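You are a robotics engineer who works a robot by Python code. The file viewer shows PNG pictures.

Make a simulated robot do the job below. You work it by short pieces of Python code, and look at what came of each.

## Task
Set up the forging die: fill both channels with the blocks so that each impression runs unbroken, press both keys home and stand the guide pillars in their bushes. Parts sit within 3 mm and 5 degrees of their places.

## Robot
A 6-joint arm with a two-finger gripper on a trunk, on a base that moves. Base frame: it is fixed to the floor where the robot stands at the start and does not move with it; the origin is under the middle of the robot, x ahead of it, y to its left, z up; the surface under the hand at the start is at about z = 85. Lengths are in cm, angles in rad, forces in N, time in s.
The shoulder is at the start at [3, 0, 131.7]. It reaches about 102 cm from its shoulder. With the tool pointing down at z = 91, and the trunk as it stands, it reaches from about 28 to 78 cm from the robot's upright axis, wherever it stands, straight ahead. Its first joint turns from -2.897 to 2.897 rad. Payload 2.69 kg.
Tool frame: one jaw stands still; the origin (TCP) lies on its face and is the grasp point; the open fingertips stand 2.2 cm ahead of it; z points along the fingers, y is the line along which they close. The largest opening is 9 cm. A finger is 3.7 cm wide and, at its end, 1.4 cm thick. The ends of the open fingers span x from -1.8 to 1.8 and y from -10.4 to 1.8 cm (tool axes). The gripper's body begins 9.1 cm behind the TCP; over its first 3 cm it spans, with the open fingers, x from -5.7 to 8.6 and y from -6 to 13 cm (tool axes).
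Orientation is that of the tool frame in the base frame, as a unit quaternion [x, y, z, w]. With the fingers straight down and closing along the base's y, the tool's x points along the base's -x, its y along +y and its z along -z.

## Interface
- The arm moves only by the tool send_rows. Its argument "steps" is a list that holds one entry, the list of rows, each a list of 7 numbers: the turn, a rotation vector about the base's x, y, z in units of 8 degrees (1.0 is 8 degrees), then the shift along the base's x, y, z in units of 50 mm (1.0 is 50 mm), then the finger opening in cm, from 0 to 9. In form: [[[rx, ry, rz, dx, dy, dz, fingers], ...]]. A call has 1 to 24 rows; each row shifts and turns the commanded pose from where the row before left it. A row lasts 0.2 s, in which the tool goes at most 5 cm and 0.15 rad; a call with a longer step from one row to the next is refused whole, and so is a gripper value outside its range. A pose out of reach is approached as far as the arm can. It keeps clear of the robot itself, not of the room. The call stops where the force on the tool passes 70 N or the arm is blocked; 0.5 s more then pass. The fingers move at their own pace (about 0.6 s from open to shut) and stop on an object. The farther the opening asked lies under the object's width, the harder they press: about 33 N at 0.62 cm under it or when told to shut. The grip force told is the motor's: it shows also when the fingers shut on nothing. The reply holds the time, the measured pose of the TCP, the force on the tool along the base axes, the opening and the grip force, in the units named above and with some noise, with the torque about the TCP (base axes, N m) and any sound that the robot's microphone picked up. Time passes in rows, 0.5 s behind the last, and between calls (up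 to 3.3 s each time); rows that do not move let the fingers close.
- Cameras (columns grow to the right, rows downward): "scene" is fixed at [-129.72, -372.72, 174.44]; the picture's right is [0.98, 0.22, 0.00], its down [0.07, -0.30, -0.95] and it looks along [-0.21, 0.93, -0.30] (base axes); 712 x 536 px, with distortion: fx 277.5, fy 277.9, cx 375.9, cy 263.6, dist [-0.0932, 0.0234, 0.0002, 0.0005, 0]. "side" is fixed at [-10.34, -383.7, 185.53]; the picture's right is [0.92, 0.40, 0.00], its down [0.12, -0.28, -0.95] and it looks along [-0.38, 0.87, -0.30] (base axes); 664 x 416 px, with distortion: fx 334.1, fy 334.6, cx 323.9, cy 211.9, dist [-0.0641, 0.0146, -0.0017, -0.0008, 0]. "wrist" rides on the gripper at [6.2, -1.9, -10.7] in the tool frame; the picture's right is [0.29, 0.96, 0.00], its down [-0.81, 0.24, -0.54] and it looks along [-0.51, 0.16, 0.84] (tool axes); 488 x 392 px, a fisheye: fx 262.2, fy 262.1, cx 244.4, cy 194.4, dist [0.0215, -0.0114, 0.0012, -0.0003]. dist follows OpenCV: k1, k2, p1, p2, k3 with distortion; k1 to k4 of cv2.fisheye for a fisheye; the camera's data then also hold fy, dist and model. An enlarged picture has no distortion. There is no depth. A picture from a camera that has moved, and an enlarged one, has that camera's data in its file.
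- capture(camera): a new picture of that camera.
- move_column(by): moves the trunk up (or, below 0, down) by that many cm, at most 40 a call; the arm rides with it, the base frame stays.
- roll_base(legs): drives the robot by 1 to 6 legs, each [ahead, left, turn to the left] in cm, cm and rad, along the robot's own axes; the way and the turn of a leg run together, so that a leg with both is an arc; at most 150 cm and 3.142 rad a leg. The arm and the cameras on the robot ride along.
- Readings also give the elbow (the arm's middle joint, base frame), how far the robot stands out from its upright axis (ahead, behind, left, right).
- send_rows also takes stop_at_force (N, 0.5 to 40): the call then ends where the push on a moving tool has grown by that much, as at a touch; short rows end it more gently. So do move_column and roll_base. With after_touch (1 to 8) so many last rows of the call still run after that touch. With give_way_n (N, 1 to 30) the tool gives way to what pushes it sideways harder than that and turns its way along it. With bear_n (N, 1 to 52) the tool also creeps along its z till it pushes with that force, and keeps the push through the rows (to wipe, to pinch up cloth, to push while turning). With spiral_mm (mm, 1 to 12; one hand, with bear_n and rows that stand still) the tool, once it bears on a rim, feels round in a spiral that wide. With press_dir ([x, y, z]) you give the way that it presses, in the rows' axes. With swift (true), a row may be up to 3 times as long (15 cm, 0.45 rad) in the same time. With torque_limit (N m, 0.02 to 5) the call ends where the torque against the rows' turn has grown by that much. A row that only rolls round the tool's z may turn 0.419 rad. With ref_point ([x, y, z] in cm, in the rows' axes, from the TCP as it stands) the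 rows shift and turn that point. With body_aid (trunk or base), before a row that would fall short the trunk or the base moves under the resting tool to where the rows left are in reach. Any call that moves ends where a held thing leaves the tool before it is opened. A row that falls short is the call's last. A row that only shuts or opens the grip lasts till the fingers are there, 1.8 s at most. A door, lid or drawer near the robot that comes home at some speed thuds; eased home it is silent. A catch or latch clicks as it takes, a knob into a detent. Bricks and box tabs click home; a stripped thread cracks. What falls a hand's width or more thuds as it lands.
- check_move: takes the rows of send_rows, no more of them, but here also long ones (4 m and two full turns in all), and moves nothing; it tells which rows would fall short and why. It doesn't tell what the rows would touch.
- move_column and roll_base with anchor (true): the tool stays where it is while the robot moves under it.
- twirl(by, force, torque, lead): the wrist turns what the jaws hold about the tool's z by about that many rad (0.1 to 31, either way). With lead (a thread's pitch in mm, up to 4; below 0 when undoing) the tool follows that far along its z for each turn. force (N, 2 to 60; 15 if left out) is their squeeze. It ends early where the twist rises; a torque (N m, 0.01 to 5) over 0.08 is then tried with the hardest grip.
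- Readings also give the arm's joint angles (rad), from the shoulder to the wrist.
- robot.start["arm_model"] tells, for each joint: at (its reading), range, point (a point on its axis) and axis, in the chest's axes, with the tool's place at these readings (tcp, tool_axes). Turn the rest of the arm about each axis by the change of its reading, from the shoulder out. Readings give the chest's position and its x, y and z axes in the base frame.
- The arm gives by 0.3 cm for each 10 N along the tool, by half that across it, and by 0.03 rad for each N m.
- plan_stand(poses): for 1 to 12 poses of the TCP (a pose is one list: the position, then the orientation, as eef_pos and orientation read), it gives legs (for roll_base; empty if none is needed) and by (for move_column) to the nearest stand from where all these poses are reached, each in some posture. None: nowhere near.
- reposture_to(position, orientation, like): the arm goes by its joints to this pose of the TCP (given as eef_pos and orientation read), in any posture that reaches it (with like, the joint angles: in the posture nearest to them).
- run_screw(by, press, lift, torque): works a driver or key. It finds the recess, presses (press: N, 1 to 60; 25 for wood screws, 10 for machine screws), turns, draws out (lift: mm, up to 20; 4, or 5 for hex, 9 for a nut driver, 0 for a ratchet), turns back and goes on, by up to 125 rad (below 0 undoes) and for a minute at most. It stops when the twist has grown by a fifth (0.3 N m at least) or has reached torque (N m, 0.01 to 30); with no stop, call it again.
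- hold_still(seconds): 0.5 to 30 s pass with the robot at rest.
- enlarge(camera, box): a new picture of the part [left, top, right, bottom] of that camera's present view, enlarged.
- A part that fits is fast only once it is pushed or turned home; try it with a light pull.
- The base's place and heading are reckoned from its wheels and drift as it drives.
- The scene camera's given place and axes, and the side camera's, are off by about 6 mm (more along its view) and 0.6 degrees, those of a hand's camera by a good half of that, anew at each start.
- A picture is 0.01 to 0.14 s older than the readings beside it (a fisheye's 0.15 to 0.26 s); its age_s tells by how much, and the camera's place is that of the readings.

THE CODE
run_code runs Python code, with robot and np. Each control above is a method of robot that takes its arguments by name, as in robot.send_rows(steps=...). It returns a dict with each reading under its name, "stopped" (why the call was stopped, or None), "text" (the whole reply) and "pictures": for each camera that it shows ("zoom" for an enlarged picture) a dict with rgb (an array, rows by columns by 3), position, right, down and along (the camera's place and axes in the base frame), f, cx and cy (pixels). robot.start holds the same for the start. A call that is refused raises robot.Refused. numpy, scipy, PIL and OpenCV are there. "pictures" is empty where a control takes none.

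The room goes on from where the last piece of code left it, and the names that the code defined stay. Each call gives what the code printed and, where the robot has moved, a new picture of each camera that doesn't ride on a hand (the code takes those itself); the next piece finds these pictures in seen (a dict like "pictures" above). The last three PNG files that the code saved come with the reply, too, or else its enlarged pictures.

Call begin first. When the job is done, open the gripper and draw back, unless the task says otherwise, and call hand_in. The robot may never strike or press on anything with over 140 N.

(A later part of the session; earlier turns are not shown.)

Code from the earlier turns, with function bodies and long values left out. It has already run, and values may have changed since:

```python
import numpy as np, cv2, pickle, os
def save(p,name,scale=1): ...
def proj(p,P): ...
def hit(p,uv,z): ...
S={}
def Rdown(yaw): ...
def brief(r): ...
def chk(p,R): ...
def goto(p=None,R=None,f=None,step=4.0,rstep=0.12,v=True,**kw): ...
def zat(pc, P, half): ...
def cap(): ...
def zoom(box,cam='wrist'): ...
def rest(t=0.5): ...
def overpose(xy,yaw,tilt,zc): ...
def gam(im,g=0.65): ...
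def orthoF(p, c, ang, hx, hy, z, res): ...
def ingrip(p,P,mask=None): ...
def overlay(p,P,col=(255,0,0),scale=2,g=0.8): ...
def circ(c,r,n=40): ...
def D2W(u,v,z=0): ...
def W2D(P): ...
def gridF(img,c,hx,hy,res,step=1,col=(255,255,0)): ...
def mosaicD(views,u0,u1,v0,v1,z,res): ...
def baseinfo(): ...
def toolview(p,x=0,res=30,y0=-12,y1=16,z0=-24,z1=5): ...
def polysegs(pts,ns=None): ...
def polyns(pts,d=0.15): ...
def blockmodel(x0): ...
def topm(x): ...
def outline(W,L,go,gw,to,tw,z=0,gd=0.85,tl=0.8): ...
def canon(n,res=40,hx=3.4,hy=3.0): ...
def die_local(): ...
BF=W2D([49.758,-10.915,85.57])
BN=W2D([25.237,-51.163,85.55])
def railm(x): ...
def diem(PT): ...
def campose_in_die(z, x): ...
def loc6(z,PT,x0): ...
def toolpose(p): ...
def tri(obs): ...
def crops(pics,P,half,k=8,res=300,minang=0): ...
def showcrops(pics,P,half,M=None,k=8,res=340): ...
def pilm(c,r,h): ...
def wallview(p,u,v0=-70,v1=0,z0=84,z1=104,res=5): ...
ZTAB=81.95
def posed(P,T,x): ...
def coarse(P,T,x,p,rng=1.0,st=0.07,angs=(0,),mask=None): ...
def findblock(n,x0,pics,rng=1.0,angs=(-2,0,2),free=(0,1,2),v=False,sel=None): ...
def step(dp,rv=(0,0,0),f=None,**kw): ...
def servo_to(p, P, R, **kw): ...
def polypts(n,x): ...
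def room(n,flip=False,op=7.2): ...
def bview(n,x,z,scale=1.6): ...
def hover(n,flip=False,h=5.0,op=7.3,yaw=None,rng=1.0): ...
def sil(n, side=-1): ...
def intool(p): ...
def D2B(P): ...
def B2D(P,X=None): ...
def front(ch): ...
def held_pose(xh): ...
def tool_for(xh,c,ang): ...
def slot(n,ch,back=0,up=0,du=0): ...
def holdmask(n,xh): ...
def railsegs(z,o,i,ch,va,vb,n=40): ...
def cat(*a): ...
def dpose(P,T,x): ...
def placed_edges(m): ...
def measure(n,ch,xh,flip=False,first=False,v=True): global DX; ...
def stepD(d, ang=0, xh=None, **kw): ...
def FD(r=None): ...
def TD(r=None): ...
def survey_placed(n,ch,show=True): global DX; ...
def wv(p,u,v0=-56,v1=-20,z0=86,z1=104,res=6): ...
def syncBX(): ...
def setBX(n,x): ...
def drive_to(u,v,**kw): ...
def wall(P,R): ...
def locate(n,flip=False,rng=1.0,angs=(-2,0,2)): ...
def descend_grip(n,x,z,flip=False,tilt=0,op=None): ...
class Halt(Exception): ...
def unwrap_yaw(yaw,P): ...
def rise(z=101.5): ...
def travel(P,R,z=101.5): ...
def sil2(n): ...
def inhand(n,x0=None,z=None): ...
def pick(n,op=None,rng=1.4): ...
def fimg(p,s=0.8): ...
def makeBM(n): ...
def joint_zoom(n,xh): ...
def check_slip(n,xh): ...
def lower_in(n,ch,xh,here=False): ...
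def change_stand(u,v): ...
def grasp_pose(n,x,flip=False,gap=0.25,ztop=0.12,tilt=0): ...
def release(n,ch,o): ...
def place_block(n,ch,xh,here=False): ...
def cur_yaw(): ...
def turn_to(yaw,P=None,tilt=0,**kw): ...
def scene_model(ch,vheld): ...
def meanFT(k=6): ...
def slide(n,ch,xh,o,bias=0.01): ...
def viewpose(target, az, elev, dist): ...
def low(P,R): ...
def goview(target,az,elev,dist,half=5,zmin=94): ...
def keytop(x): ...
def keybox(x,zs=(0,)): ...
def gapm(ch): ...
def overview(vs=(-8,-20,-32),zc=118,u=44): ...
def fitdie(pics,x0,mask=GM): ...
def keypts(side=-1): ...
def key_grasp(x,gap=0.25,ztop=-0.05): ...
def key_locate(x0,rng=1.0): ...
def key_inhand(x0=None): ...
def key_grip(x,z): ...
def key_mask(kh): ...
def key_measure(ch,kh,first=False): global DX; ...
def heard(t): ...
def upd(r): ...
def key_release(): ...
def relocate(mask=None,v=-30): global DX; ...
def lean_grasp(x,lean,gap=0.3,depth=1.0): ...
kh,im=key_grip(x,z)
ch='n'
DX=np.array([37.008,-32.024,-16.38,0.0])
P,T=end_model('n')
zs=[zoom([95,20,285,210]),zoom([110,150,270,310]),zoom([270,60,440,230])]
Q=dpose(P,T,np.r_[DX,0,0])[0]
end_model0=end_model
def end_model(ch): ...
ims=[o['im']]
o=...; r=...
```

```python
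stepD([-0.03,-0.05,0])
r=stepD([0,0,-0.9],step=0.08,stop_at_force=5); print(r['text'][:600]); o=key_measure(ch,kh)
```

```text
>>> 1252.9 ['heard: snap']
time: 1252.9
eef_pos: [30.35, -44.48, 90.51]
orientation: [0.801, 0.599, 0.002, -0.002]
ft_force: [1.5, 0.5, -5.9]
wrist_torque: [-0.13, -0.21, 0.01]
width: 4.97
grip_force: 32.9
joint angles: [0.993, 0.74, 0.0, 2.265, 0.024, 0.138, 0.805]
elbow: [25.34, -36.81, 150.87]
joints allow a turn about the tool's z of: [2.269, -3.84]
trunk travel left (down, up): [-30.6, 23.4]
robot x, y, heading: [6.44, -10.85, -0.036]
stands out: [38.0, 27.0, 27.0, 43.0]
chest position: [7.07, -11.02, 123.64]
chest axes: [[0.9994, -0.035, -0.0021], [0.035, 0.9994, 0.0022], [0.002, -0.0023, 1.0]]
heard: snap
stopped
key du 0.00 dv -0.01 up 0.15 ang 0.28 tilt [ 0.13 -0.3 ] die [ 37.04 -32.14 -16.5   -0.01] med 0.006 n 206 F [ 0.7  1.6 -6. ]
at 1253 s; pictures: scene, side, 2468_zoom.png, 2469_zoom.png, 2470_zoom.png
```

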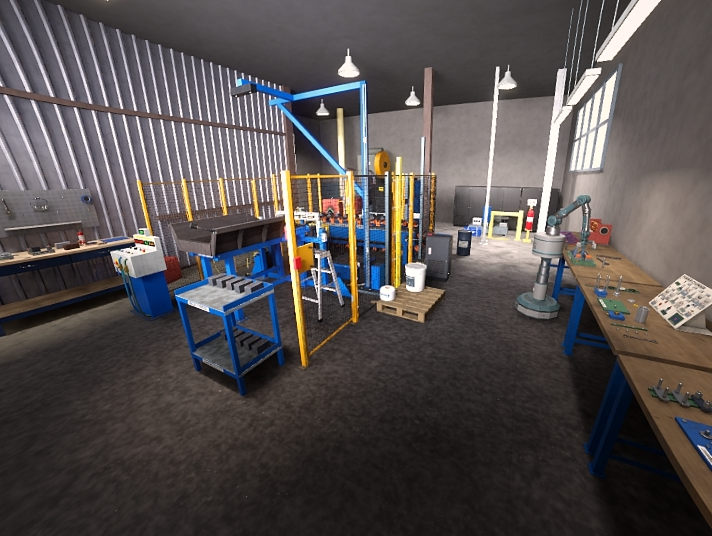

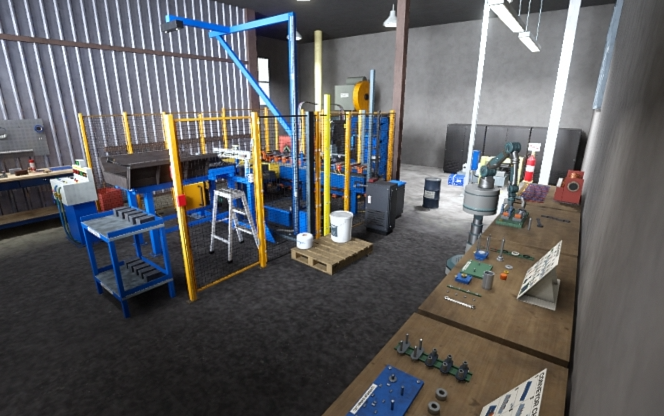

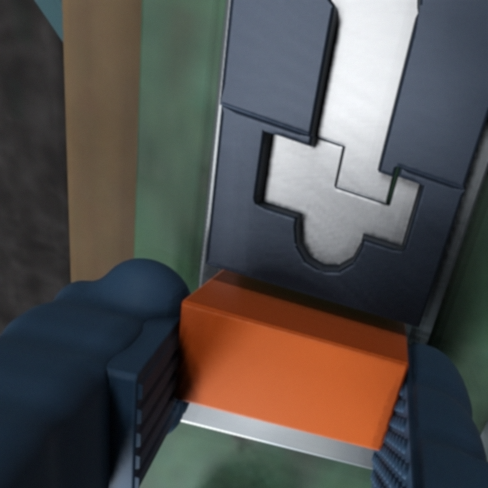

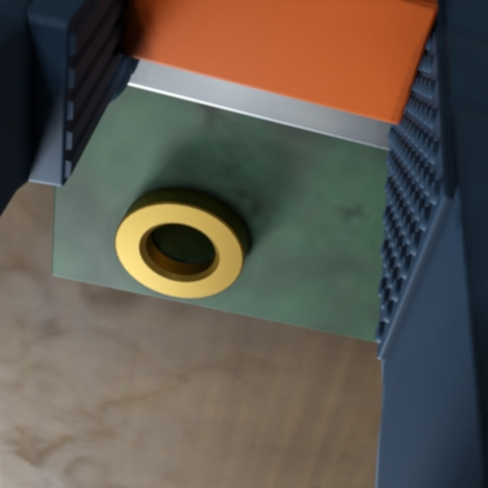

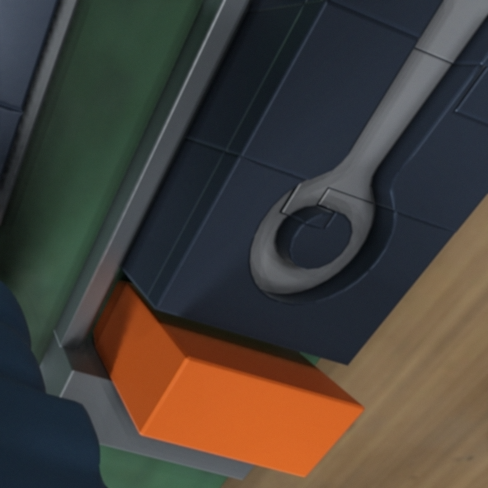

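```python
tot=0
for i in range(7):
    stepD([0,0,-0.15]); tot+=0.15; rest(); f=FD(); print('push',round(tot,2),f,round(S['r']['eef_pos'][2],2))
    if f[2]>14: break
o=key_measure(ch,kh)
for i in range(8):
    stepD([0,0,0.15]); tot-=0.15; rest(); f=FD(); print('pull',round(tot,2),f,round(S['r']['eef_pos'][2],2))
    if f[2]<-10: break
o=key_measure(ch,kh); save(o['im'],'b.png',1)
```

```text
push 0.15 [0.1 1.8 0.3] 90.51
push 0.3 [ 0.9 -0.4  3.6] 90.51
push 0.45 [ 0.5 -0.2  9.4] 90.51
push 0.6 [-0.3 -0.2 12.1] 90.51
push 0.75 [-0.9  2.4 18.6] 90.49
key du 0.01 dv -0.01 up 0.14 ang 0.18 tilt [ 0.44 -0.34] die [ 36.96 -32.03 -16.37   0.03] med 0.006 n 192 F [-0.5  2.7 18.7]
pull 0.6 [-0.   0.2 11.8] 90.49
pull 0.45 [-0.5  1.6  9.3] 90.49
pull 0.3 [ 0.9 -0.3  3.4] 90.49
pull 0.15 [0.6 1.4 0.1] 90.49
pull -0.0 [ 2.1 -1.9 -5.7] 90.49
pull -0.15 [  2.5  -2.5 -11.5] 90.5
key du 0.00 dv -0.01 up 0.15 ang 0.25 tilt [ 0.19 -0.42] die [ 37.03 -32.1  -16.49  -0.09] med 0.008 n 202 F [  2.6  -2.5 -11.6]
at 1264 s; pictures: scene, side, b.png
```

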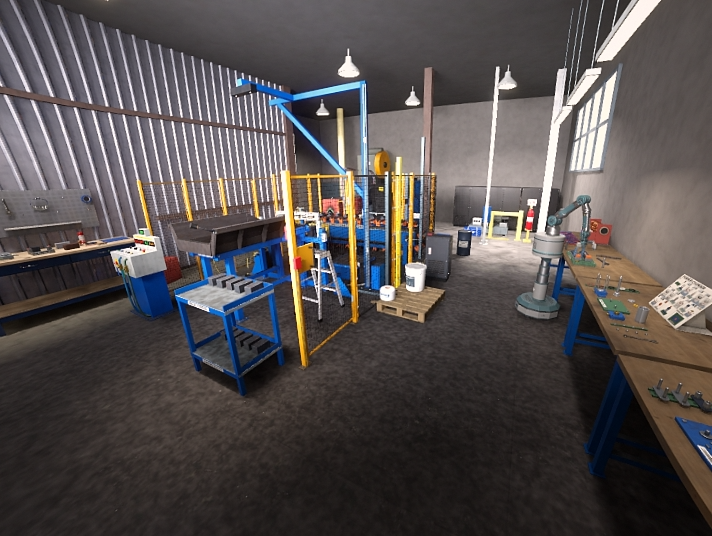

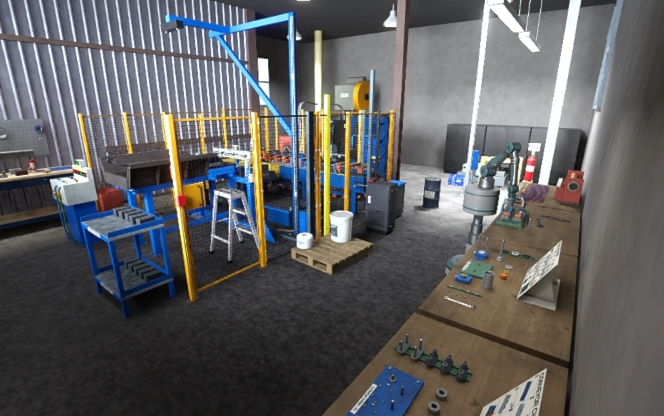

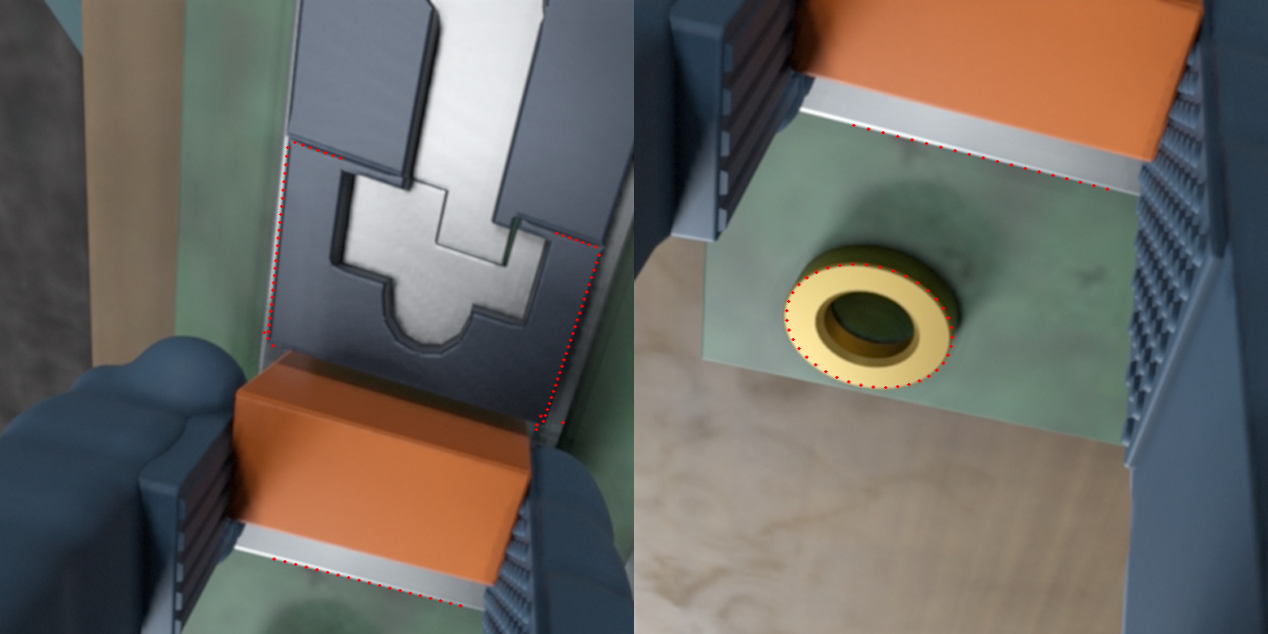

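```python
stepD([0,0,-0.3]); rest()
im=key_release(); 
rise(102); rest(); pc=cap()
za=zat(pc,D2B([44,-33,88]),9)
save(np.hstack([im,gam(za['rgb'],0.8)]),'b.png',1); save(gam(pc['rgb'],0.8),'a.png',1.5)
print(BN,BF,DX)
```

```text
before opening [ 1.2 -0.9  3.2]
[ 36.89518936 -43.51211027  85.55      ] [50.91952979  1.48232073 85.57      ] [ 37.02610715 -32.09779126 -16.48562943  -0.08850781]
at 1273 s; pictures: scene, side, b.png, a.png
```

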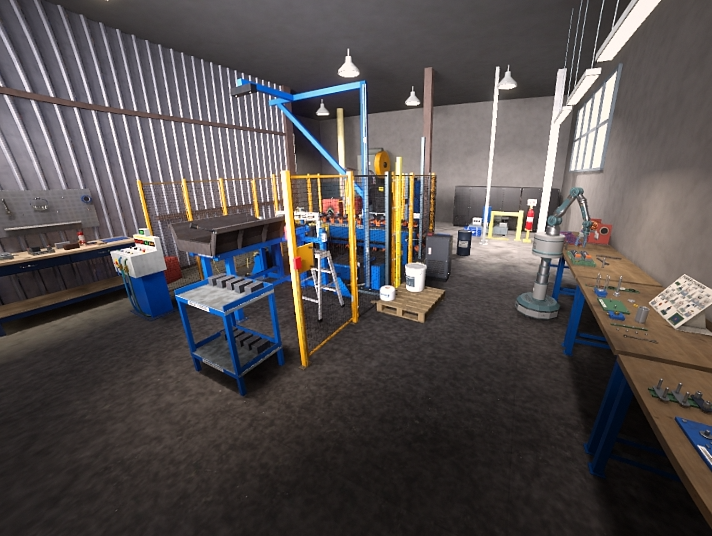

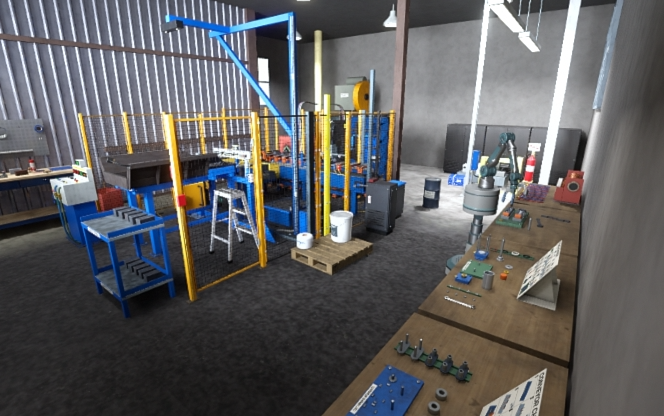

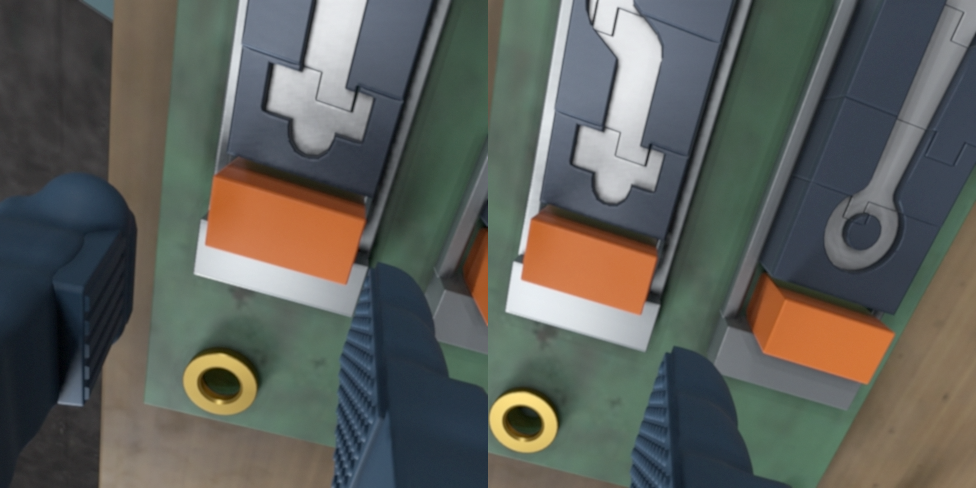

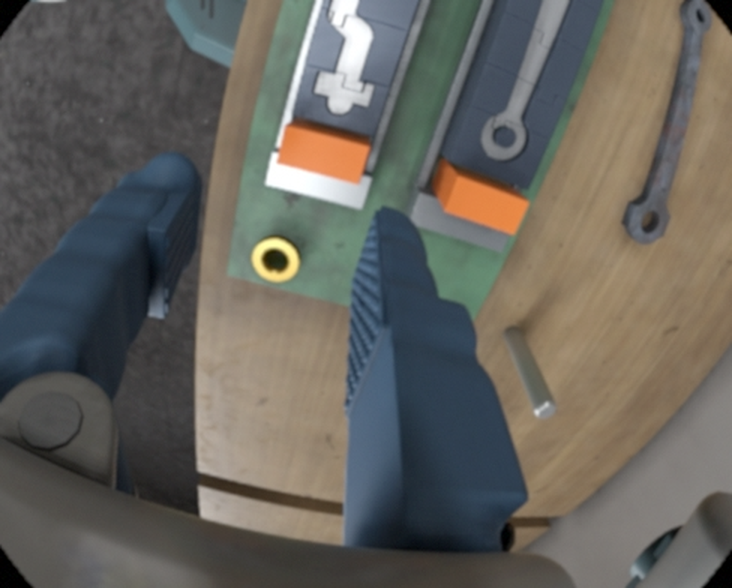

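```python
DX[3]=0
tg=D2B([61,-46.6,87.5]); PV2=[]
for az,el,d in ((DX[2]+90,55,25),(DX[2]+150,50,26),(DX[2]+205,50,26)):
    z=goview(tg,az,el,d,half=7,zmin=96.5)
    if z is not None: PV2.append(z); print(np.round(B2D(z['position']),1))
save(np.hstack([gam(z['rgb'],0.8) for z in PV2]),'b.png',1.3)
```

```text
p=[ 49.34 -57.92 101.96] yaw=-106.5 F=[0.1, 0.0, -1.0] T=[0.02, 0.02, 0.0] w=5.76 g=0.1 stop=None
[ 61.2 -32.5 107.8]
p=[ 42.22 -55.98 101.8 ] yaw=-46.3 F=[0.0, -0.6, -1.0] T=[0.01, -0.01, -0.04] w=5.76 g=0.1 stop=None
[ 47.1 -38.  107.5]
p=[ 38.72 -61.59 101.95] yaw=8.5 F=[0.9, 0.6, -0.1] T=[0.02, -0.03, 0.01] w=5.76 g=0.0 stop=None
[ 45.8 -53.1 107.3]
at 1287 s; pictures: scene, side, b.png
```

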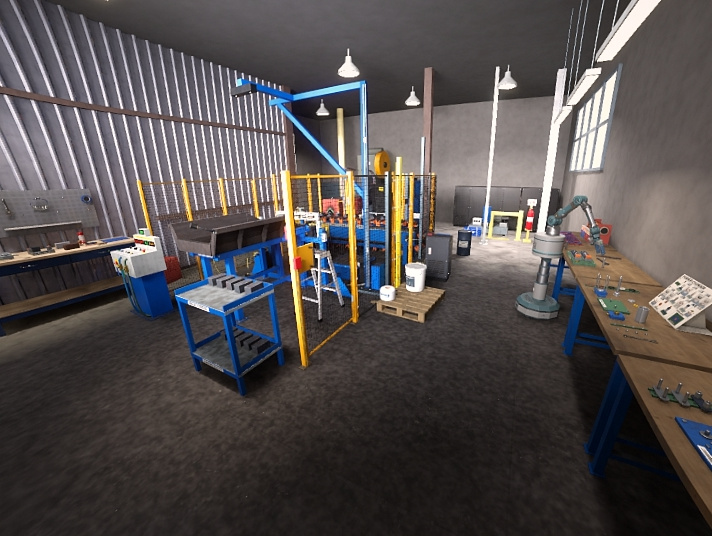

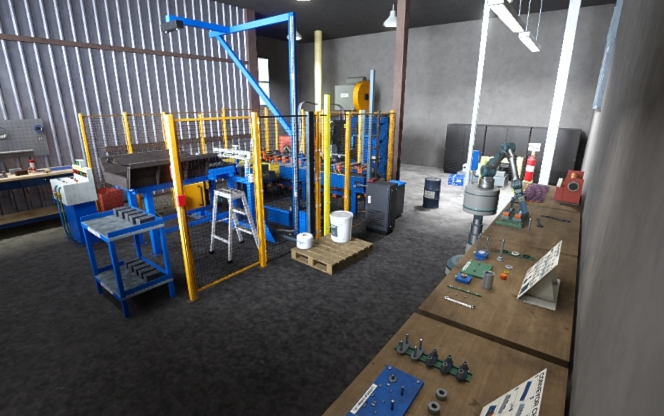

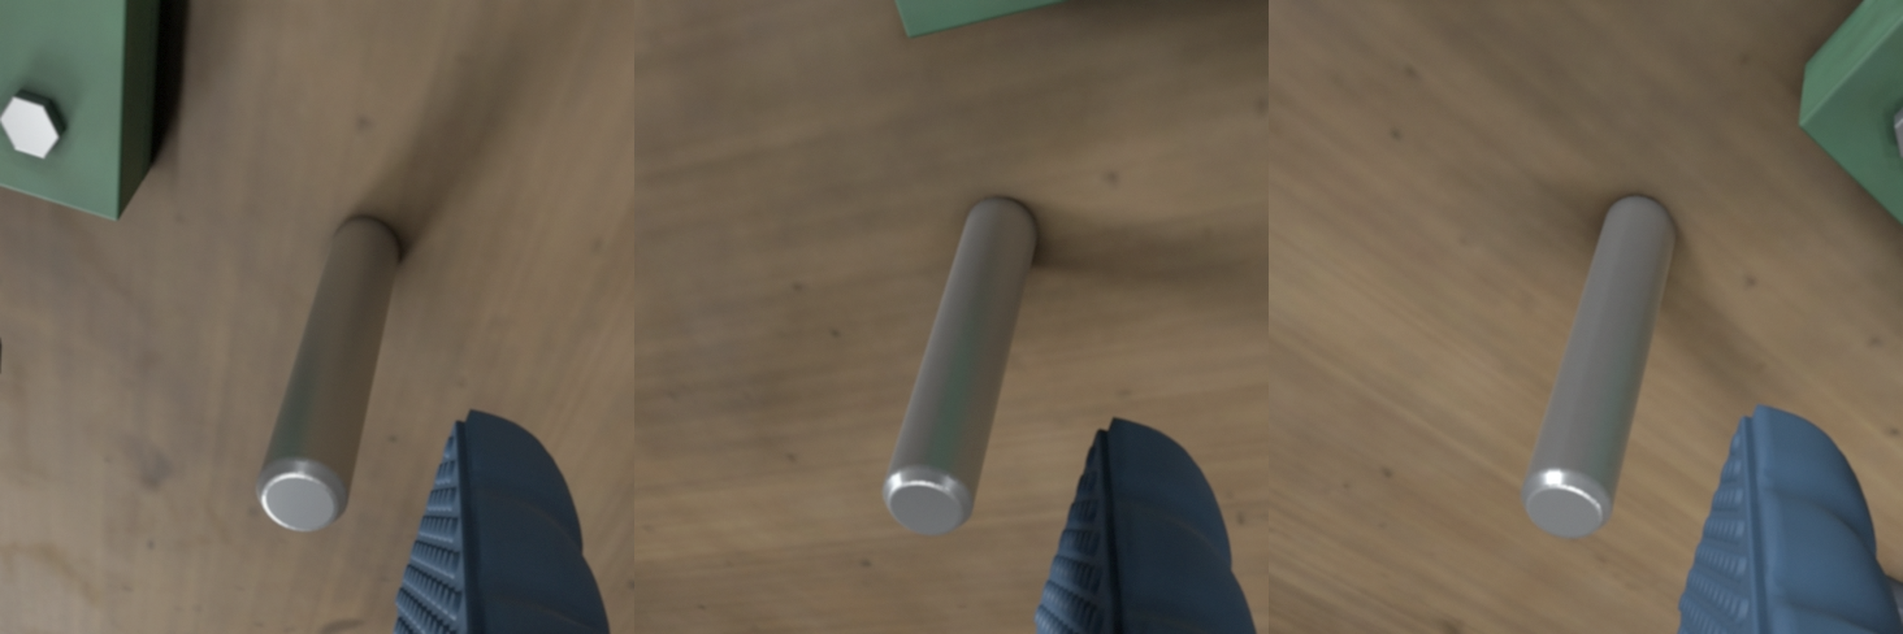

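```python
from scipy.optimize import least_squares
from scipy.ndimage import map_coordinates, gaussian_filter
obs=[(PV2[0],np.array([301,502])/1.3),(PV2[1],np.array([927-634,507])/1.3),(PV2[2],np.array([1566-1268,511])/1.3)]
t=tri(obs); print(t)
def cyl_pts(p,top,ax,r,L,ch=0.22,t0=0.6,t1=None,n=30,cap_=True,foot=True):
    # points and tangents on the outline of a cylinder; ax = unit vector from top to foot
    c=np.array(p['position'],float); d=c-top; d=d-ax*(d@ax); D=np.linalg.norm(d); e1=d/D; e2=np.cross(ax,e1)
    a=np.arccos(r/D); P=[];T=[]
    for s in (1,-1):
        o=r*(np.cos(a)*e1+s*np.sin(a)*e2)
        for t in np.linspace(t0,(L-0.8) if t1 is None else t1,n): P.append(top+ax*t+o); T.append(ax)
    if cap_:
        for th in np.radians(np.linspace(130,230,16)):
            P.append(top+(r-ch)*(np.cos(th)*e1+np.sin(th)*e2)); T.append(-np.sin(th)*e1+np.cos(th)*e2)
    if foot:
        for th in np.radians(np.linspace(-60,60,14)):
            P.append(top+ax*(L-ch)+r*(np.cos(th)*e1+np.sin(th)*e2)); T.append(-np.sin(th)*e1+np.cos(th)*e2)
    return np.array(P),np.array(T)
def fitmulti(model,x0,pics,free,ranges=(8,5,3,2.5),prior=None,mask=None,thr=1.0):
    x=np.array(x0,float); ims=[gaussian_filter(gam(p['rgb'],0.7).astype(float),(1,1,0)) for p in pics]
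    for rg in ranges:
        M=[]
        for p,im in zip(pics,ims):
            P,T=model(x,p); uv=proj(p,P); tt=proj(p,P+0.02*T)-uv; tt/=np.linalg.norm(tt,axis=1)[:,None]+1e-9; nn=np.c_[-tt[:,1],tt[:,0]]
            s=np.arange(-rg-0.5,rg+0.51,0.25); q=uv[:,None,:]+nn[:,None,:]*s[None,:,None]
            v=np.mean([np.stack([map_coordinates(im[...,c],[q[...,1]+k*tt[:,None,1],q[...,0]+k*tt[:,None,0]],order=1,mode='nearest') for c in range(3)],-1) for k in (-2,0,2)],0)
            g=np.linalg.norm(v[:,4:]-v[:,:-4],axis=2); sc=s[2:-2]; j=g.argmax(1)
            ok=(g.max(1)>thr)&(j>0)&(j<len(sc)-1)&(uv[:,0]>4)&(uv[:,1]>4)&(uv[:,0]<im.shape[1]-4)&(uv[:,1]<im.shape[0]-4)
            if mask is not None: ok&=~ingrip(p,P,mask)
            M.append((uv+nn*sc[j][:,None],nn,ok))
        def res(y):
            xx=x.copy(); xx[free]=y; out=[((proj(p,model(xx,p)[0])-m)*nn).sum(1)[ok] for p,(m,nn,ok) in zip(pics,M)]
            return np.concatenate(out+([prior(xx)] if prior else []))
        so=least_squares(res,x[free],loss='soft_l1',f_scale=0.4); x[free]=so.x
    fitmulti.med=np.median(np.abs(so.fun)); fitmulti.n=len(so.fun); return x
def stand_model(x,p): return cyl_pts(p,np.array(x[:3]),np.array([0,0,-1.0]),x[3],x[2]-x[4],ch=x[5])
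tp=np.array(t[0]) if isinstance(t,tuple) else t
XP2=[]
for z in PV2:
    x=fitmulti(stand_model,[*tp,0.95,ZTAB,0.22],[z],[0,1,2,3]); XP2.append(x); print(np.round(x,2),fitmulti.med,fitmulti.n)
x=fitmulti(stand_model,[*tp,0.95,ZTAB,0.22],PV2,[0,1,2,3,4,5]); print('all',np.round(x,2),np.round(B2D(x[:3]),2),fitmulti.med,fitmulti.n); xp2=x
save(np.hstack([overlay(z,stand_model(xx,z)[0],scale=1.3) for z,xx in zip(PV2,XP2)]),'b.png',1)
```

```text
[ 45.81088332 -62.42722975  92.7845917 ]
[ 45.89 -62.36  93.16   0.96  81.95   0.22] 0.22376832469312408 87
[ 45.64 -62.32  93.02   0.98  81.95   0.22] 0.22880033897497432 87
[ 45.69 -62.45  92.91   0.99  81.95   0.22] 0.05687801566754236 88
all [ 45.76 -62.45  92.82   1.    81.91   0.18] [ 60.99 -46.62  92.82] 0.3697178050985793 220
at 1287 s; pictures: b.png
```

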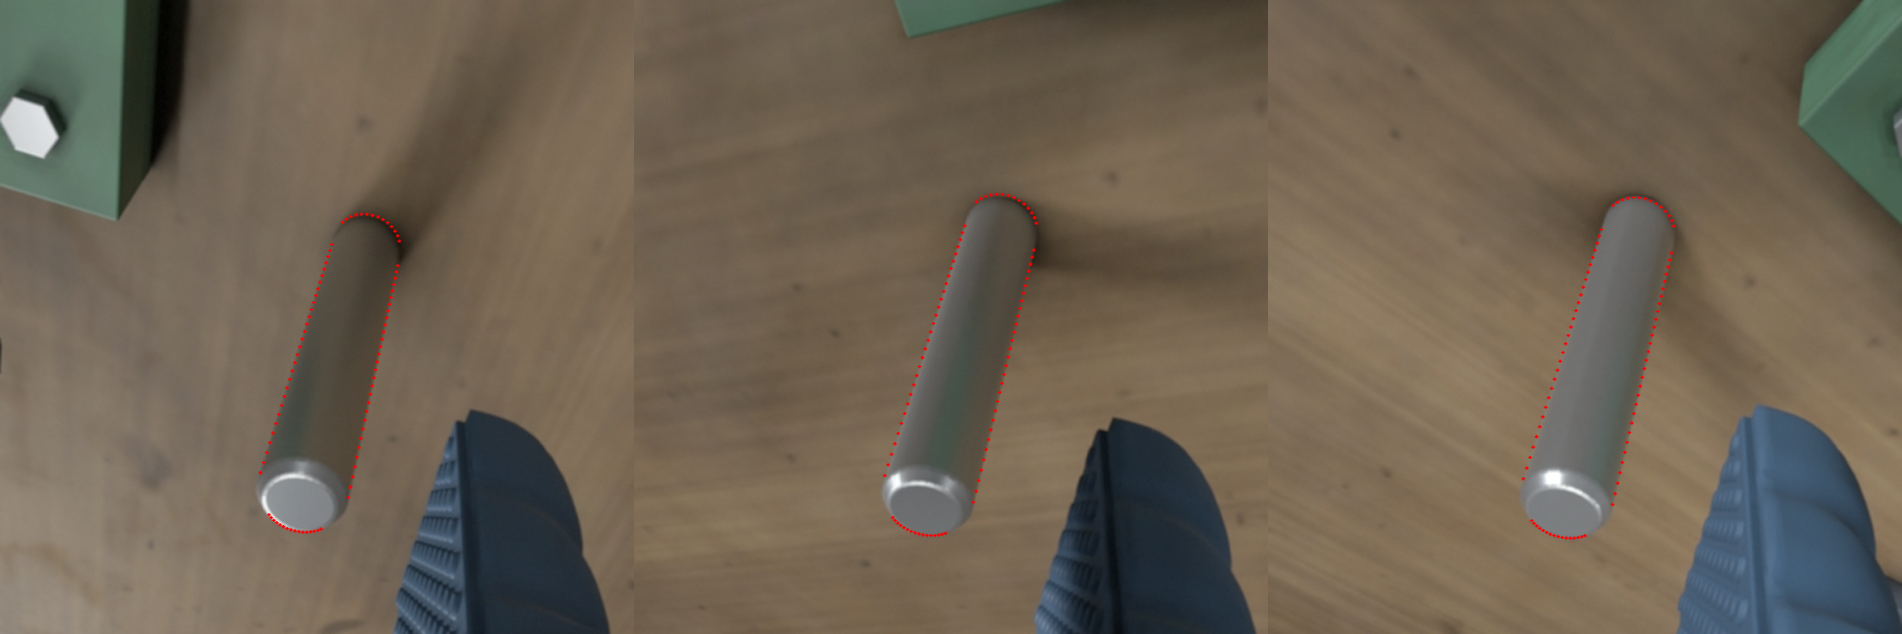

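```python
rise(103)
P,R=overpose(D2B(BN)[:2],DX[2]-90,10,107.5); print(np.round(B2D(P),1),low(P,R),chk(P,R)['text'][:80])
travel(P,R,z=103); goto(P,R,step=2); rest(); pc=cap(); zb=zat(pc,D2B(BN),3.2)
o=orthoF(zb,D2B(BN)[:2],DX[2],2.6,2.6,85.55,0.008); print(o.shape if hasattr(o,'shape') else type(o))
save(np.hstack([gam(zb['rgb'],0.55)]),'b.png',1.6); save(gam(o,0.6),'c.png',1)
```

```text
[ 38.2 -47.8  95.8] 93.2637279750133 every row is in reach
p=[ 23.62 -57.06 103.1 ] yaw=-106.3 F=[-0.3, -0.4, -0.3] T=[0.02, 0.04, -0.01] w=5.76 g=0.1 stop=None
p=[ 23.61 -57.17  95.82] yaw=-105.8 F=[0.9, -0.7, -0.3] T=[-0.04, -0.04, 0.04] w=5.76 g=0.1 stop=None
Traceback (most recent call last):
  File "code114", line 4, in <module>
    o=orthoF(zb,D2B(BN)[:2],DX[2],2.6,2.6,85.55,0.008); print(o.shape if hasattr(o,'shape') else type(o))
cv2.error: OpenCV(4.12.0) /io/opencv/modules/imgproc/src/imgwarp.cpp:1703: error: (-215:Assertion failed) !_map1.empty() in function 'remap'
at 1293 s; pictures: scene, side, 2547_zoom.png
```

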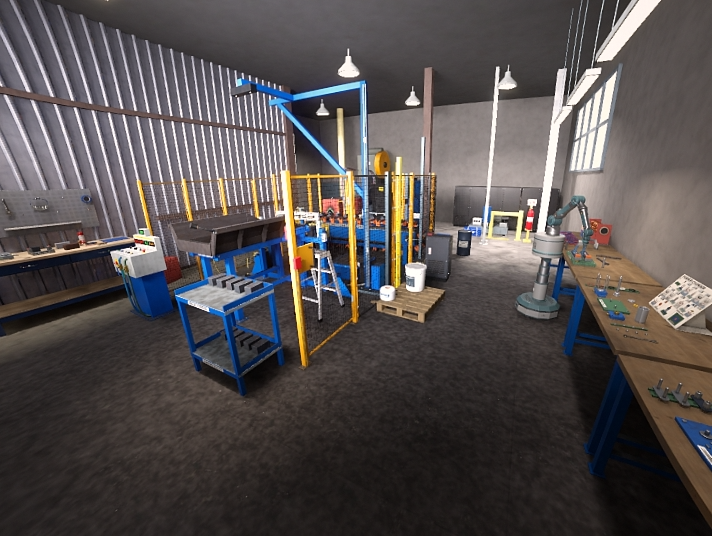

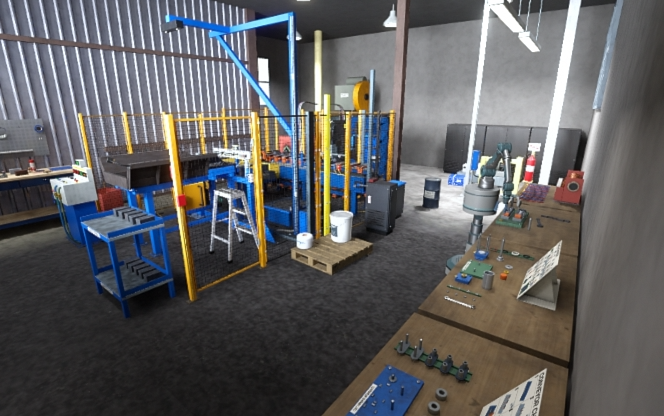

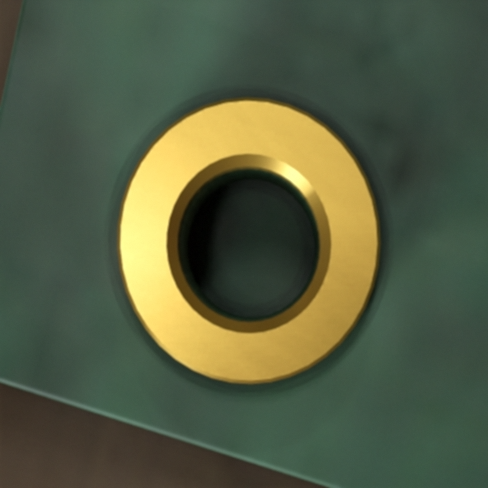

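```python
def ring(c,r,n=48):
    th=np.linspace(0,2*np.pi,n,endpoint=False); return np.c_[c[0]+r*np.cos(th),c[1]+r*np.sin(th),np.full(n,c[2])],np.c_[-np.sin(th),np.cos(th),np.zeros(n)]
def bush_model(x,p): return cat(ring(x[:3],x[3]),ring(x[:3],x[4]),ring([x[0],x[1],x[2]-(x[4]-x[5])],x[5]))
c=hit(zb,np.array([249.5,242]),85.55); print(c, B2D(c))
xb=fitmulti(bush_model,[c[0],c[1],85.55,1.88,1.17,1.02],[zb],[0,1,3,4,5],ranges=(5,3,2.5)); print(np.round(xb,3),fitmulti.med,fitmulti.n)
save(overlay(zb,bush_model(xb,zb)[0],scale=2,g=0.5),'b.png',1); save(gam(zb['rgb'],0.4),'c.png',2)
```

```text
[ 23.55805009 -52.40096565  85.55      ] [ 36.84713239 -43.29042585  85.55      ]
[ 23.541 -52.442  85.55    1.856   1.186   1.028] 0.20924160771433686 136
at 1293 s; pictures: b.png, c.png
```

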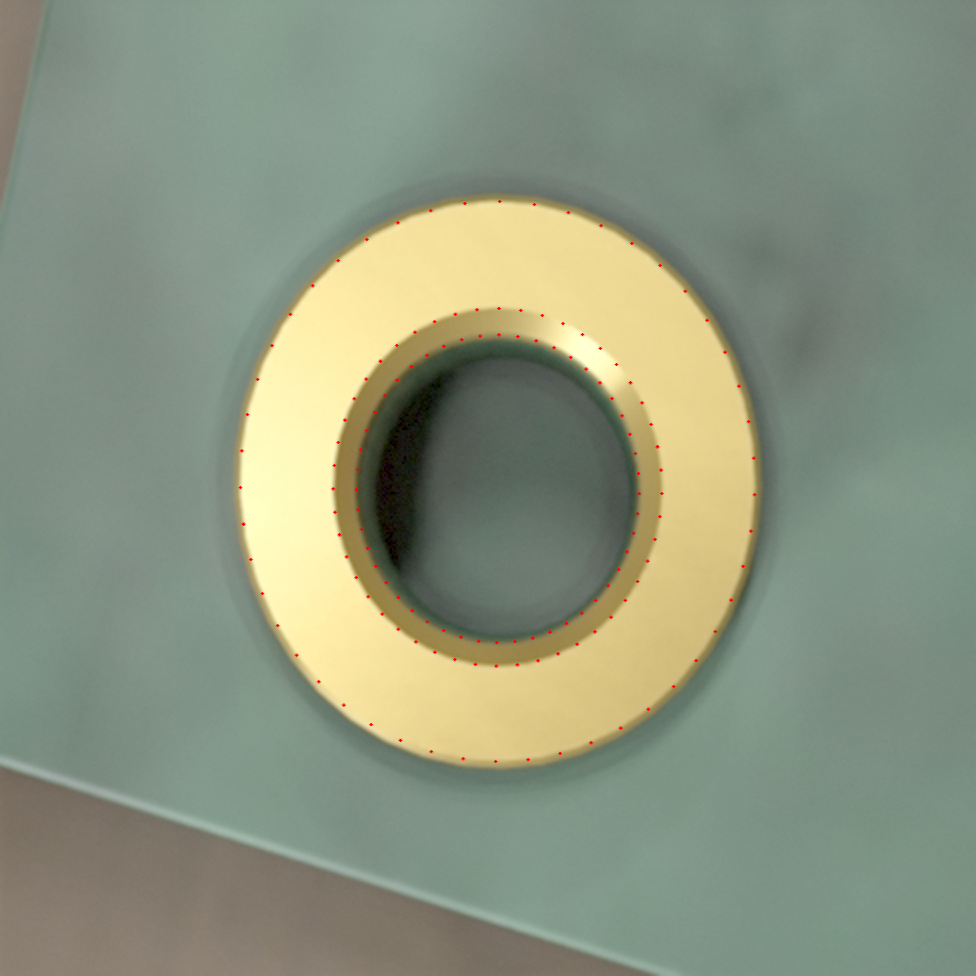

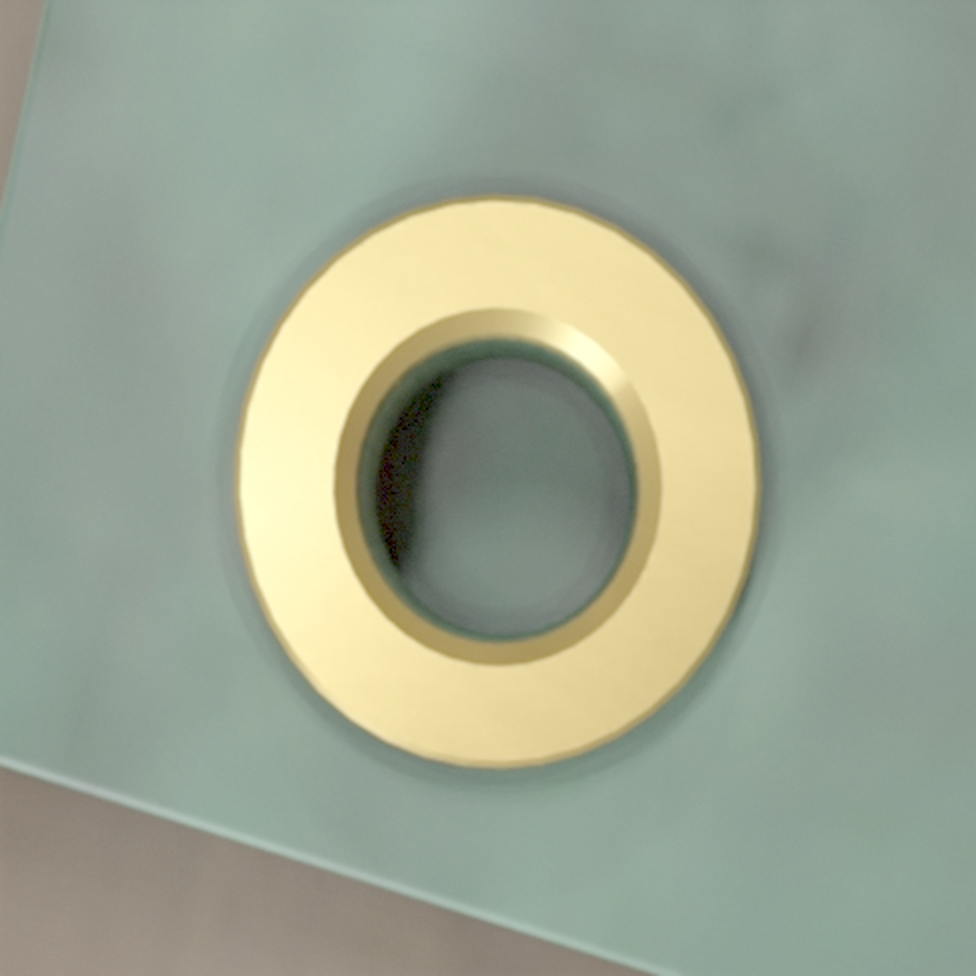

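```python
xbn=xb.copy()
rise(103)
P,R=overpose(D2B(BF)[:2],DX[2]-0,10,107.5); print(np.round(B2D(P),1),low(P,R),chk(P,R)['text'][:80])
travel(D2B([52,-20,0]),Rdown(DX[2]-45),z=104)
travel(P,R,z=104); goto(P,R,step=2); rest(); pc=cap(); zb=zat(pc,D2B(BF),3.2)
c=D2B(BF)
xb=fitmulti(bush_model,[c[0],c[1],85.55,2.1,1.44,1.28],[zb],[0,1],ranges=(20,10))
xb=fitmulti(bush_model,xb,[zb],[0,1,3,4,5],ranges=(6,4,3,2.5)); print(np.round(xb,3),np.round(B2D(xb[:3]),2),fitmulti.med,fitmulti.n)
save(overlay(zb,bush_model(xb,zb)[0],scale=2,g=0.5),'b.png',1); save(gam(pc['rgb'],0.8),'a.png',1.5)
```

```text
[55.2  2.8 95.8] 93.2637279750133 every row is in reach
p=[ 44.65 -34.45 104.16] yaw=-61.3 F=[0.9, 0.7, 0.0] T=[-0.02, 0.02, -0.01] w=5.76 g=0.0 stop=None
p=[ 54.42 -13.49 103.94] yaw=-16.6 F=[0.3, -0.8, 0.3] T=[0.0, 0.04, -0.03] w=5.76 g=0.1 stop=None
p=[ 54.19 -13.34  95.95] yaw=-16.5 F=[0.1, 0.2, 0.5] T=[0.02, 0.04, 0.03] w=5.76 g=0.0 stop=None
[ 49.774 -13.394  85.55    2.105   1.434   1.281] [50.92  1.55 85.55] 0.02531275968601021 144
at 1302 s; pictures: scene, side, b.png, a.png
```

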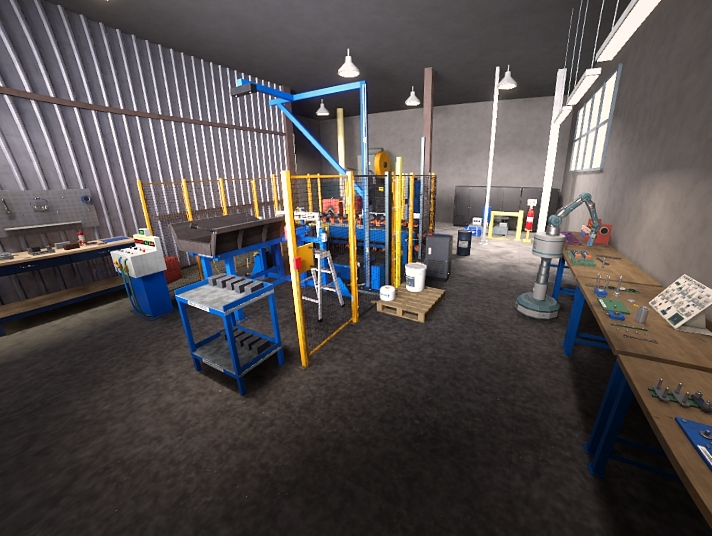

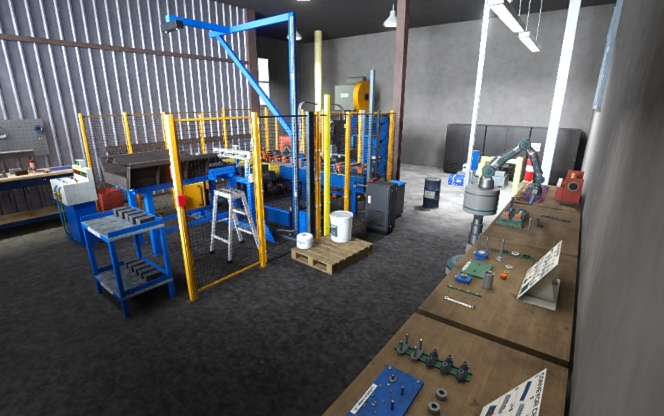

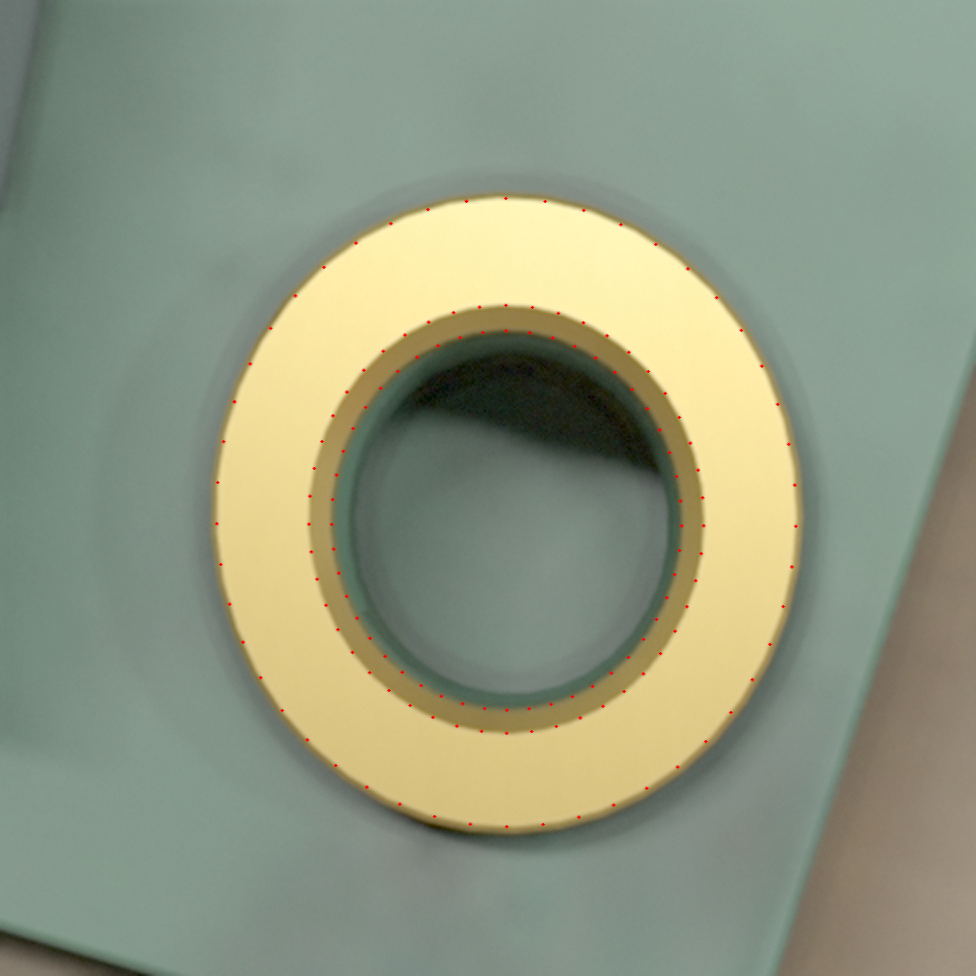

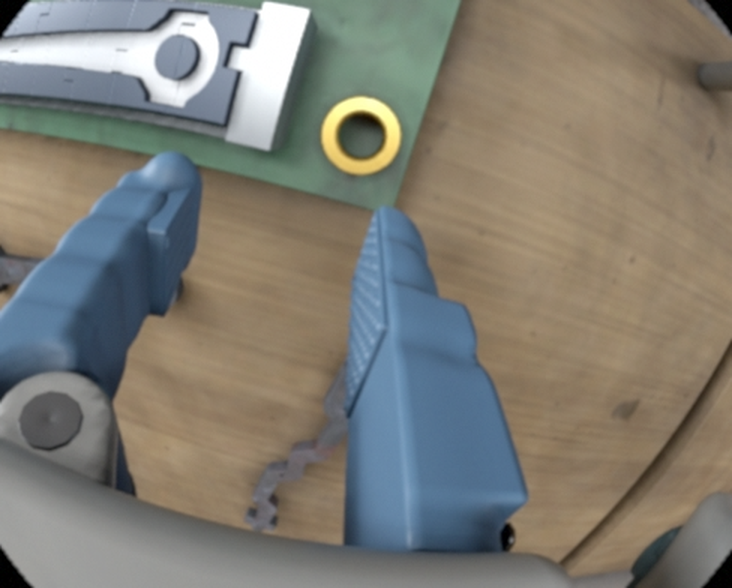

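```python
xbf=xb.copy()
rise(103); tg=D2B([35,25.5,87.5]); PV1=[]
for az,el,d in ((DX[2]-115,55,25),(DX[2]-70,52,25),(DX[2]-20,52,25)):
    z=goview(tg,az,el,d,half=7,zmin=96.5)
    if z is not None: PV1.append(z); print(np.round(B2D(z['position']),1))
save(np.hstack([gam(z['rgb'],0.8) for z in PV1]),'b.png',1.3)
```

```text
p=[ 36.51  11.48 101.9 ] yaw=48.9 F=[0.4, 0.5, -0.2] T=[0.02, 0.02, -0.02] w=5.76 g=0.0 stop=None
would fall short: row 3 (row 3: joint 3 at its end (1 is at the shoulder); short by 0.7 cm and 0.087 rad; the last pose is in reach with the trunk moved by -15.0 cm; with body_aid the robot looks for a place from which the rows are in reach)
p=[ 39.77   8.   101.9 ] yaw=93.3 F=[-0.4, -0.2, -0.9] T=[-0.02, 0.01, -0.01] w=5.76 g=0.1 stop=None
[ 40.   11.2 107.4]
p=[ 45.14   9.03 101.81] yaw=143.7 F=[0.4, -0.3, -0.5] T=[-0.01, 0.02, -0.01] w=5.76 g=0.0 stop=None
[ 49.1  19.9 107.3]
at 1314 s; pictures: scene, side, b.png
```

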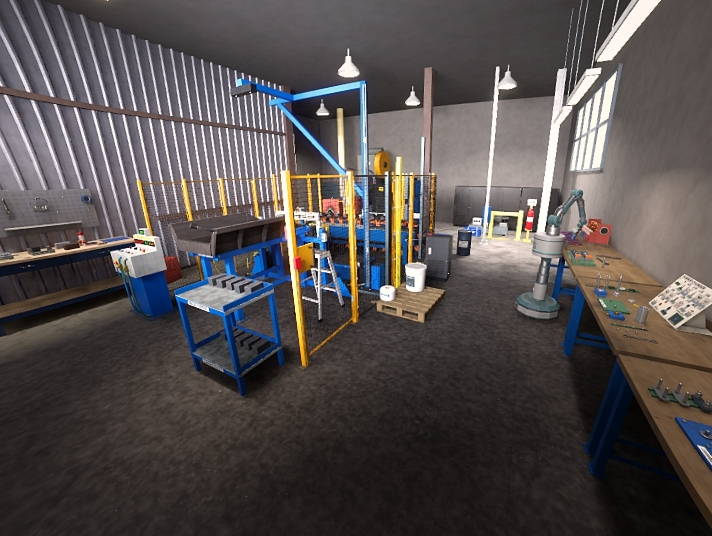

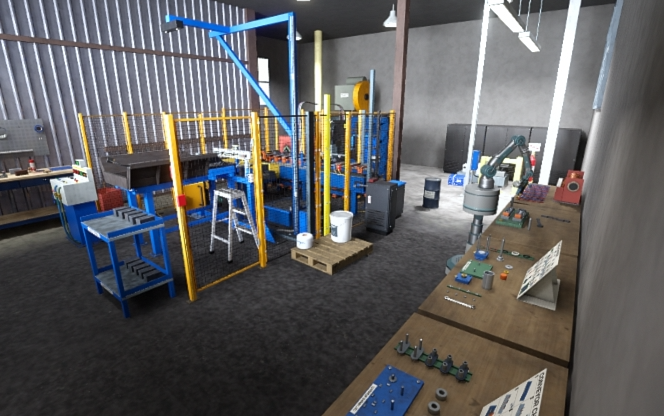

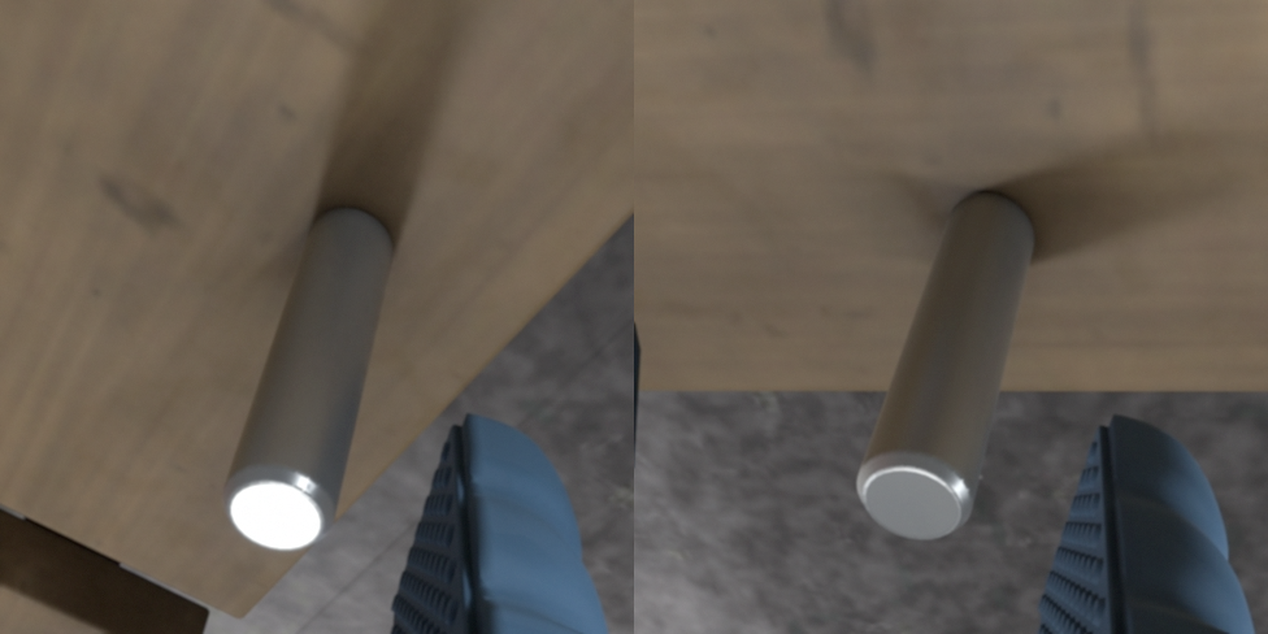

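```python
t=tri([(PV1[0],np.array([276,515])/1.3),(PV1[1],np.array([913-634,503])/1.3)]); print(t)
XP1=[]
for z in PV1:
    x=fitmulti(stand_model,[*t,1.25,ZTAB,0.2],[z],[0,1,2,3]); XP1.append(x); print(np.round(x,2),fitmulti.med,fitmulti.n)
x=fitmulti(stand_model,[*t,1.25,ZTAB,0.2],PV1,[0,1,2,3]); print('all',np.round(x,2),np.round(B2D(x[:3]),2),fitmulti.med,fitmulti.n); xp1=x
save(np.hstack([overlay(z,stand_model(xp1,z)[0],scale=1.3) for z in PV1]),'b.png',1)
for yw in (0,45,90):
    for nm,c in (('P1',xp1[:2]),('BF',xbf[:2])):
        for zz in (104,90):
            print(yw,nm,zz,chk(np.r_[c,zz],Rdown(DX[2]+yw))['text'][:100])
```

```text
[41.63165251 14.30217822 93.00699098]
[41.61 14.55 92.89  1.23 81.95  0.2 ] 0.2104097425250428 89
[41.63 14.32 93.02  1.21 81.95  0.2 ] 0.49705849952769865 86
all [41.62 14.34 93.05  1.21 81.95  0.2 ] [35.22 25.83 93.05] 0.3513598631795206 167
0 P1 104 every row is in reach
0 P1 90 every row is in reach
0 BF 104 every row is in reach
0 BF 90 every row is in reach
45 P1 104 every row is in reach
45 P1 90 every row is in reach
45 BF 104 every row is in reach
45 BF 90 every row is in reach
90 P1 104 every row is in reach
90 P1 90 every row is in reach
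90 BF 104 every row is in reach
90 BF 90 every row is in reach
at 1314 s; pictures: scene, side, b.png
```

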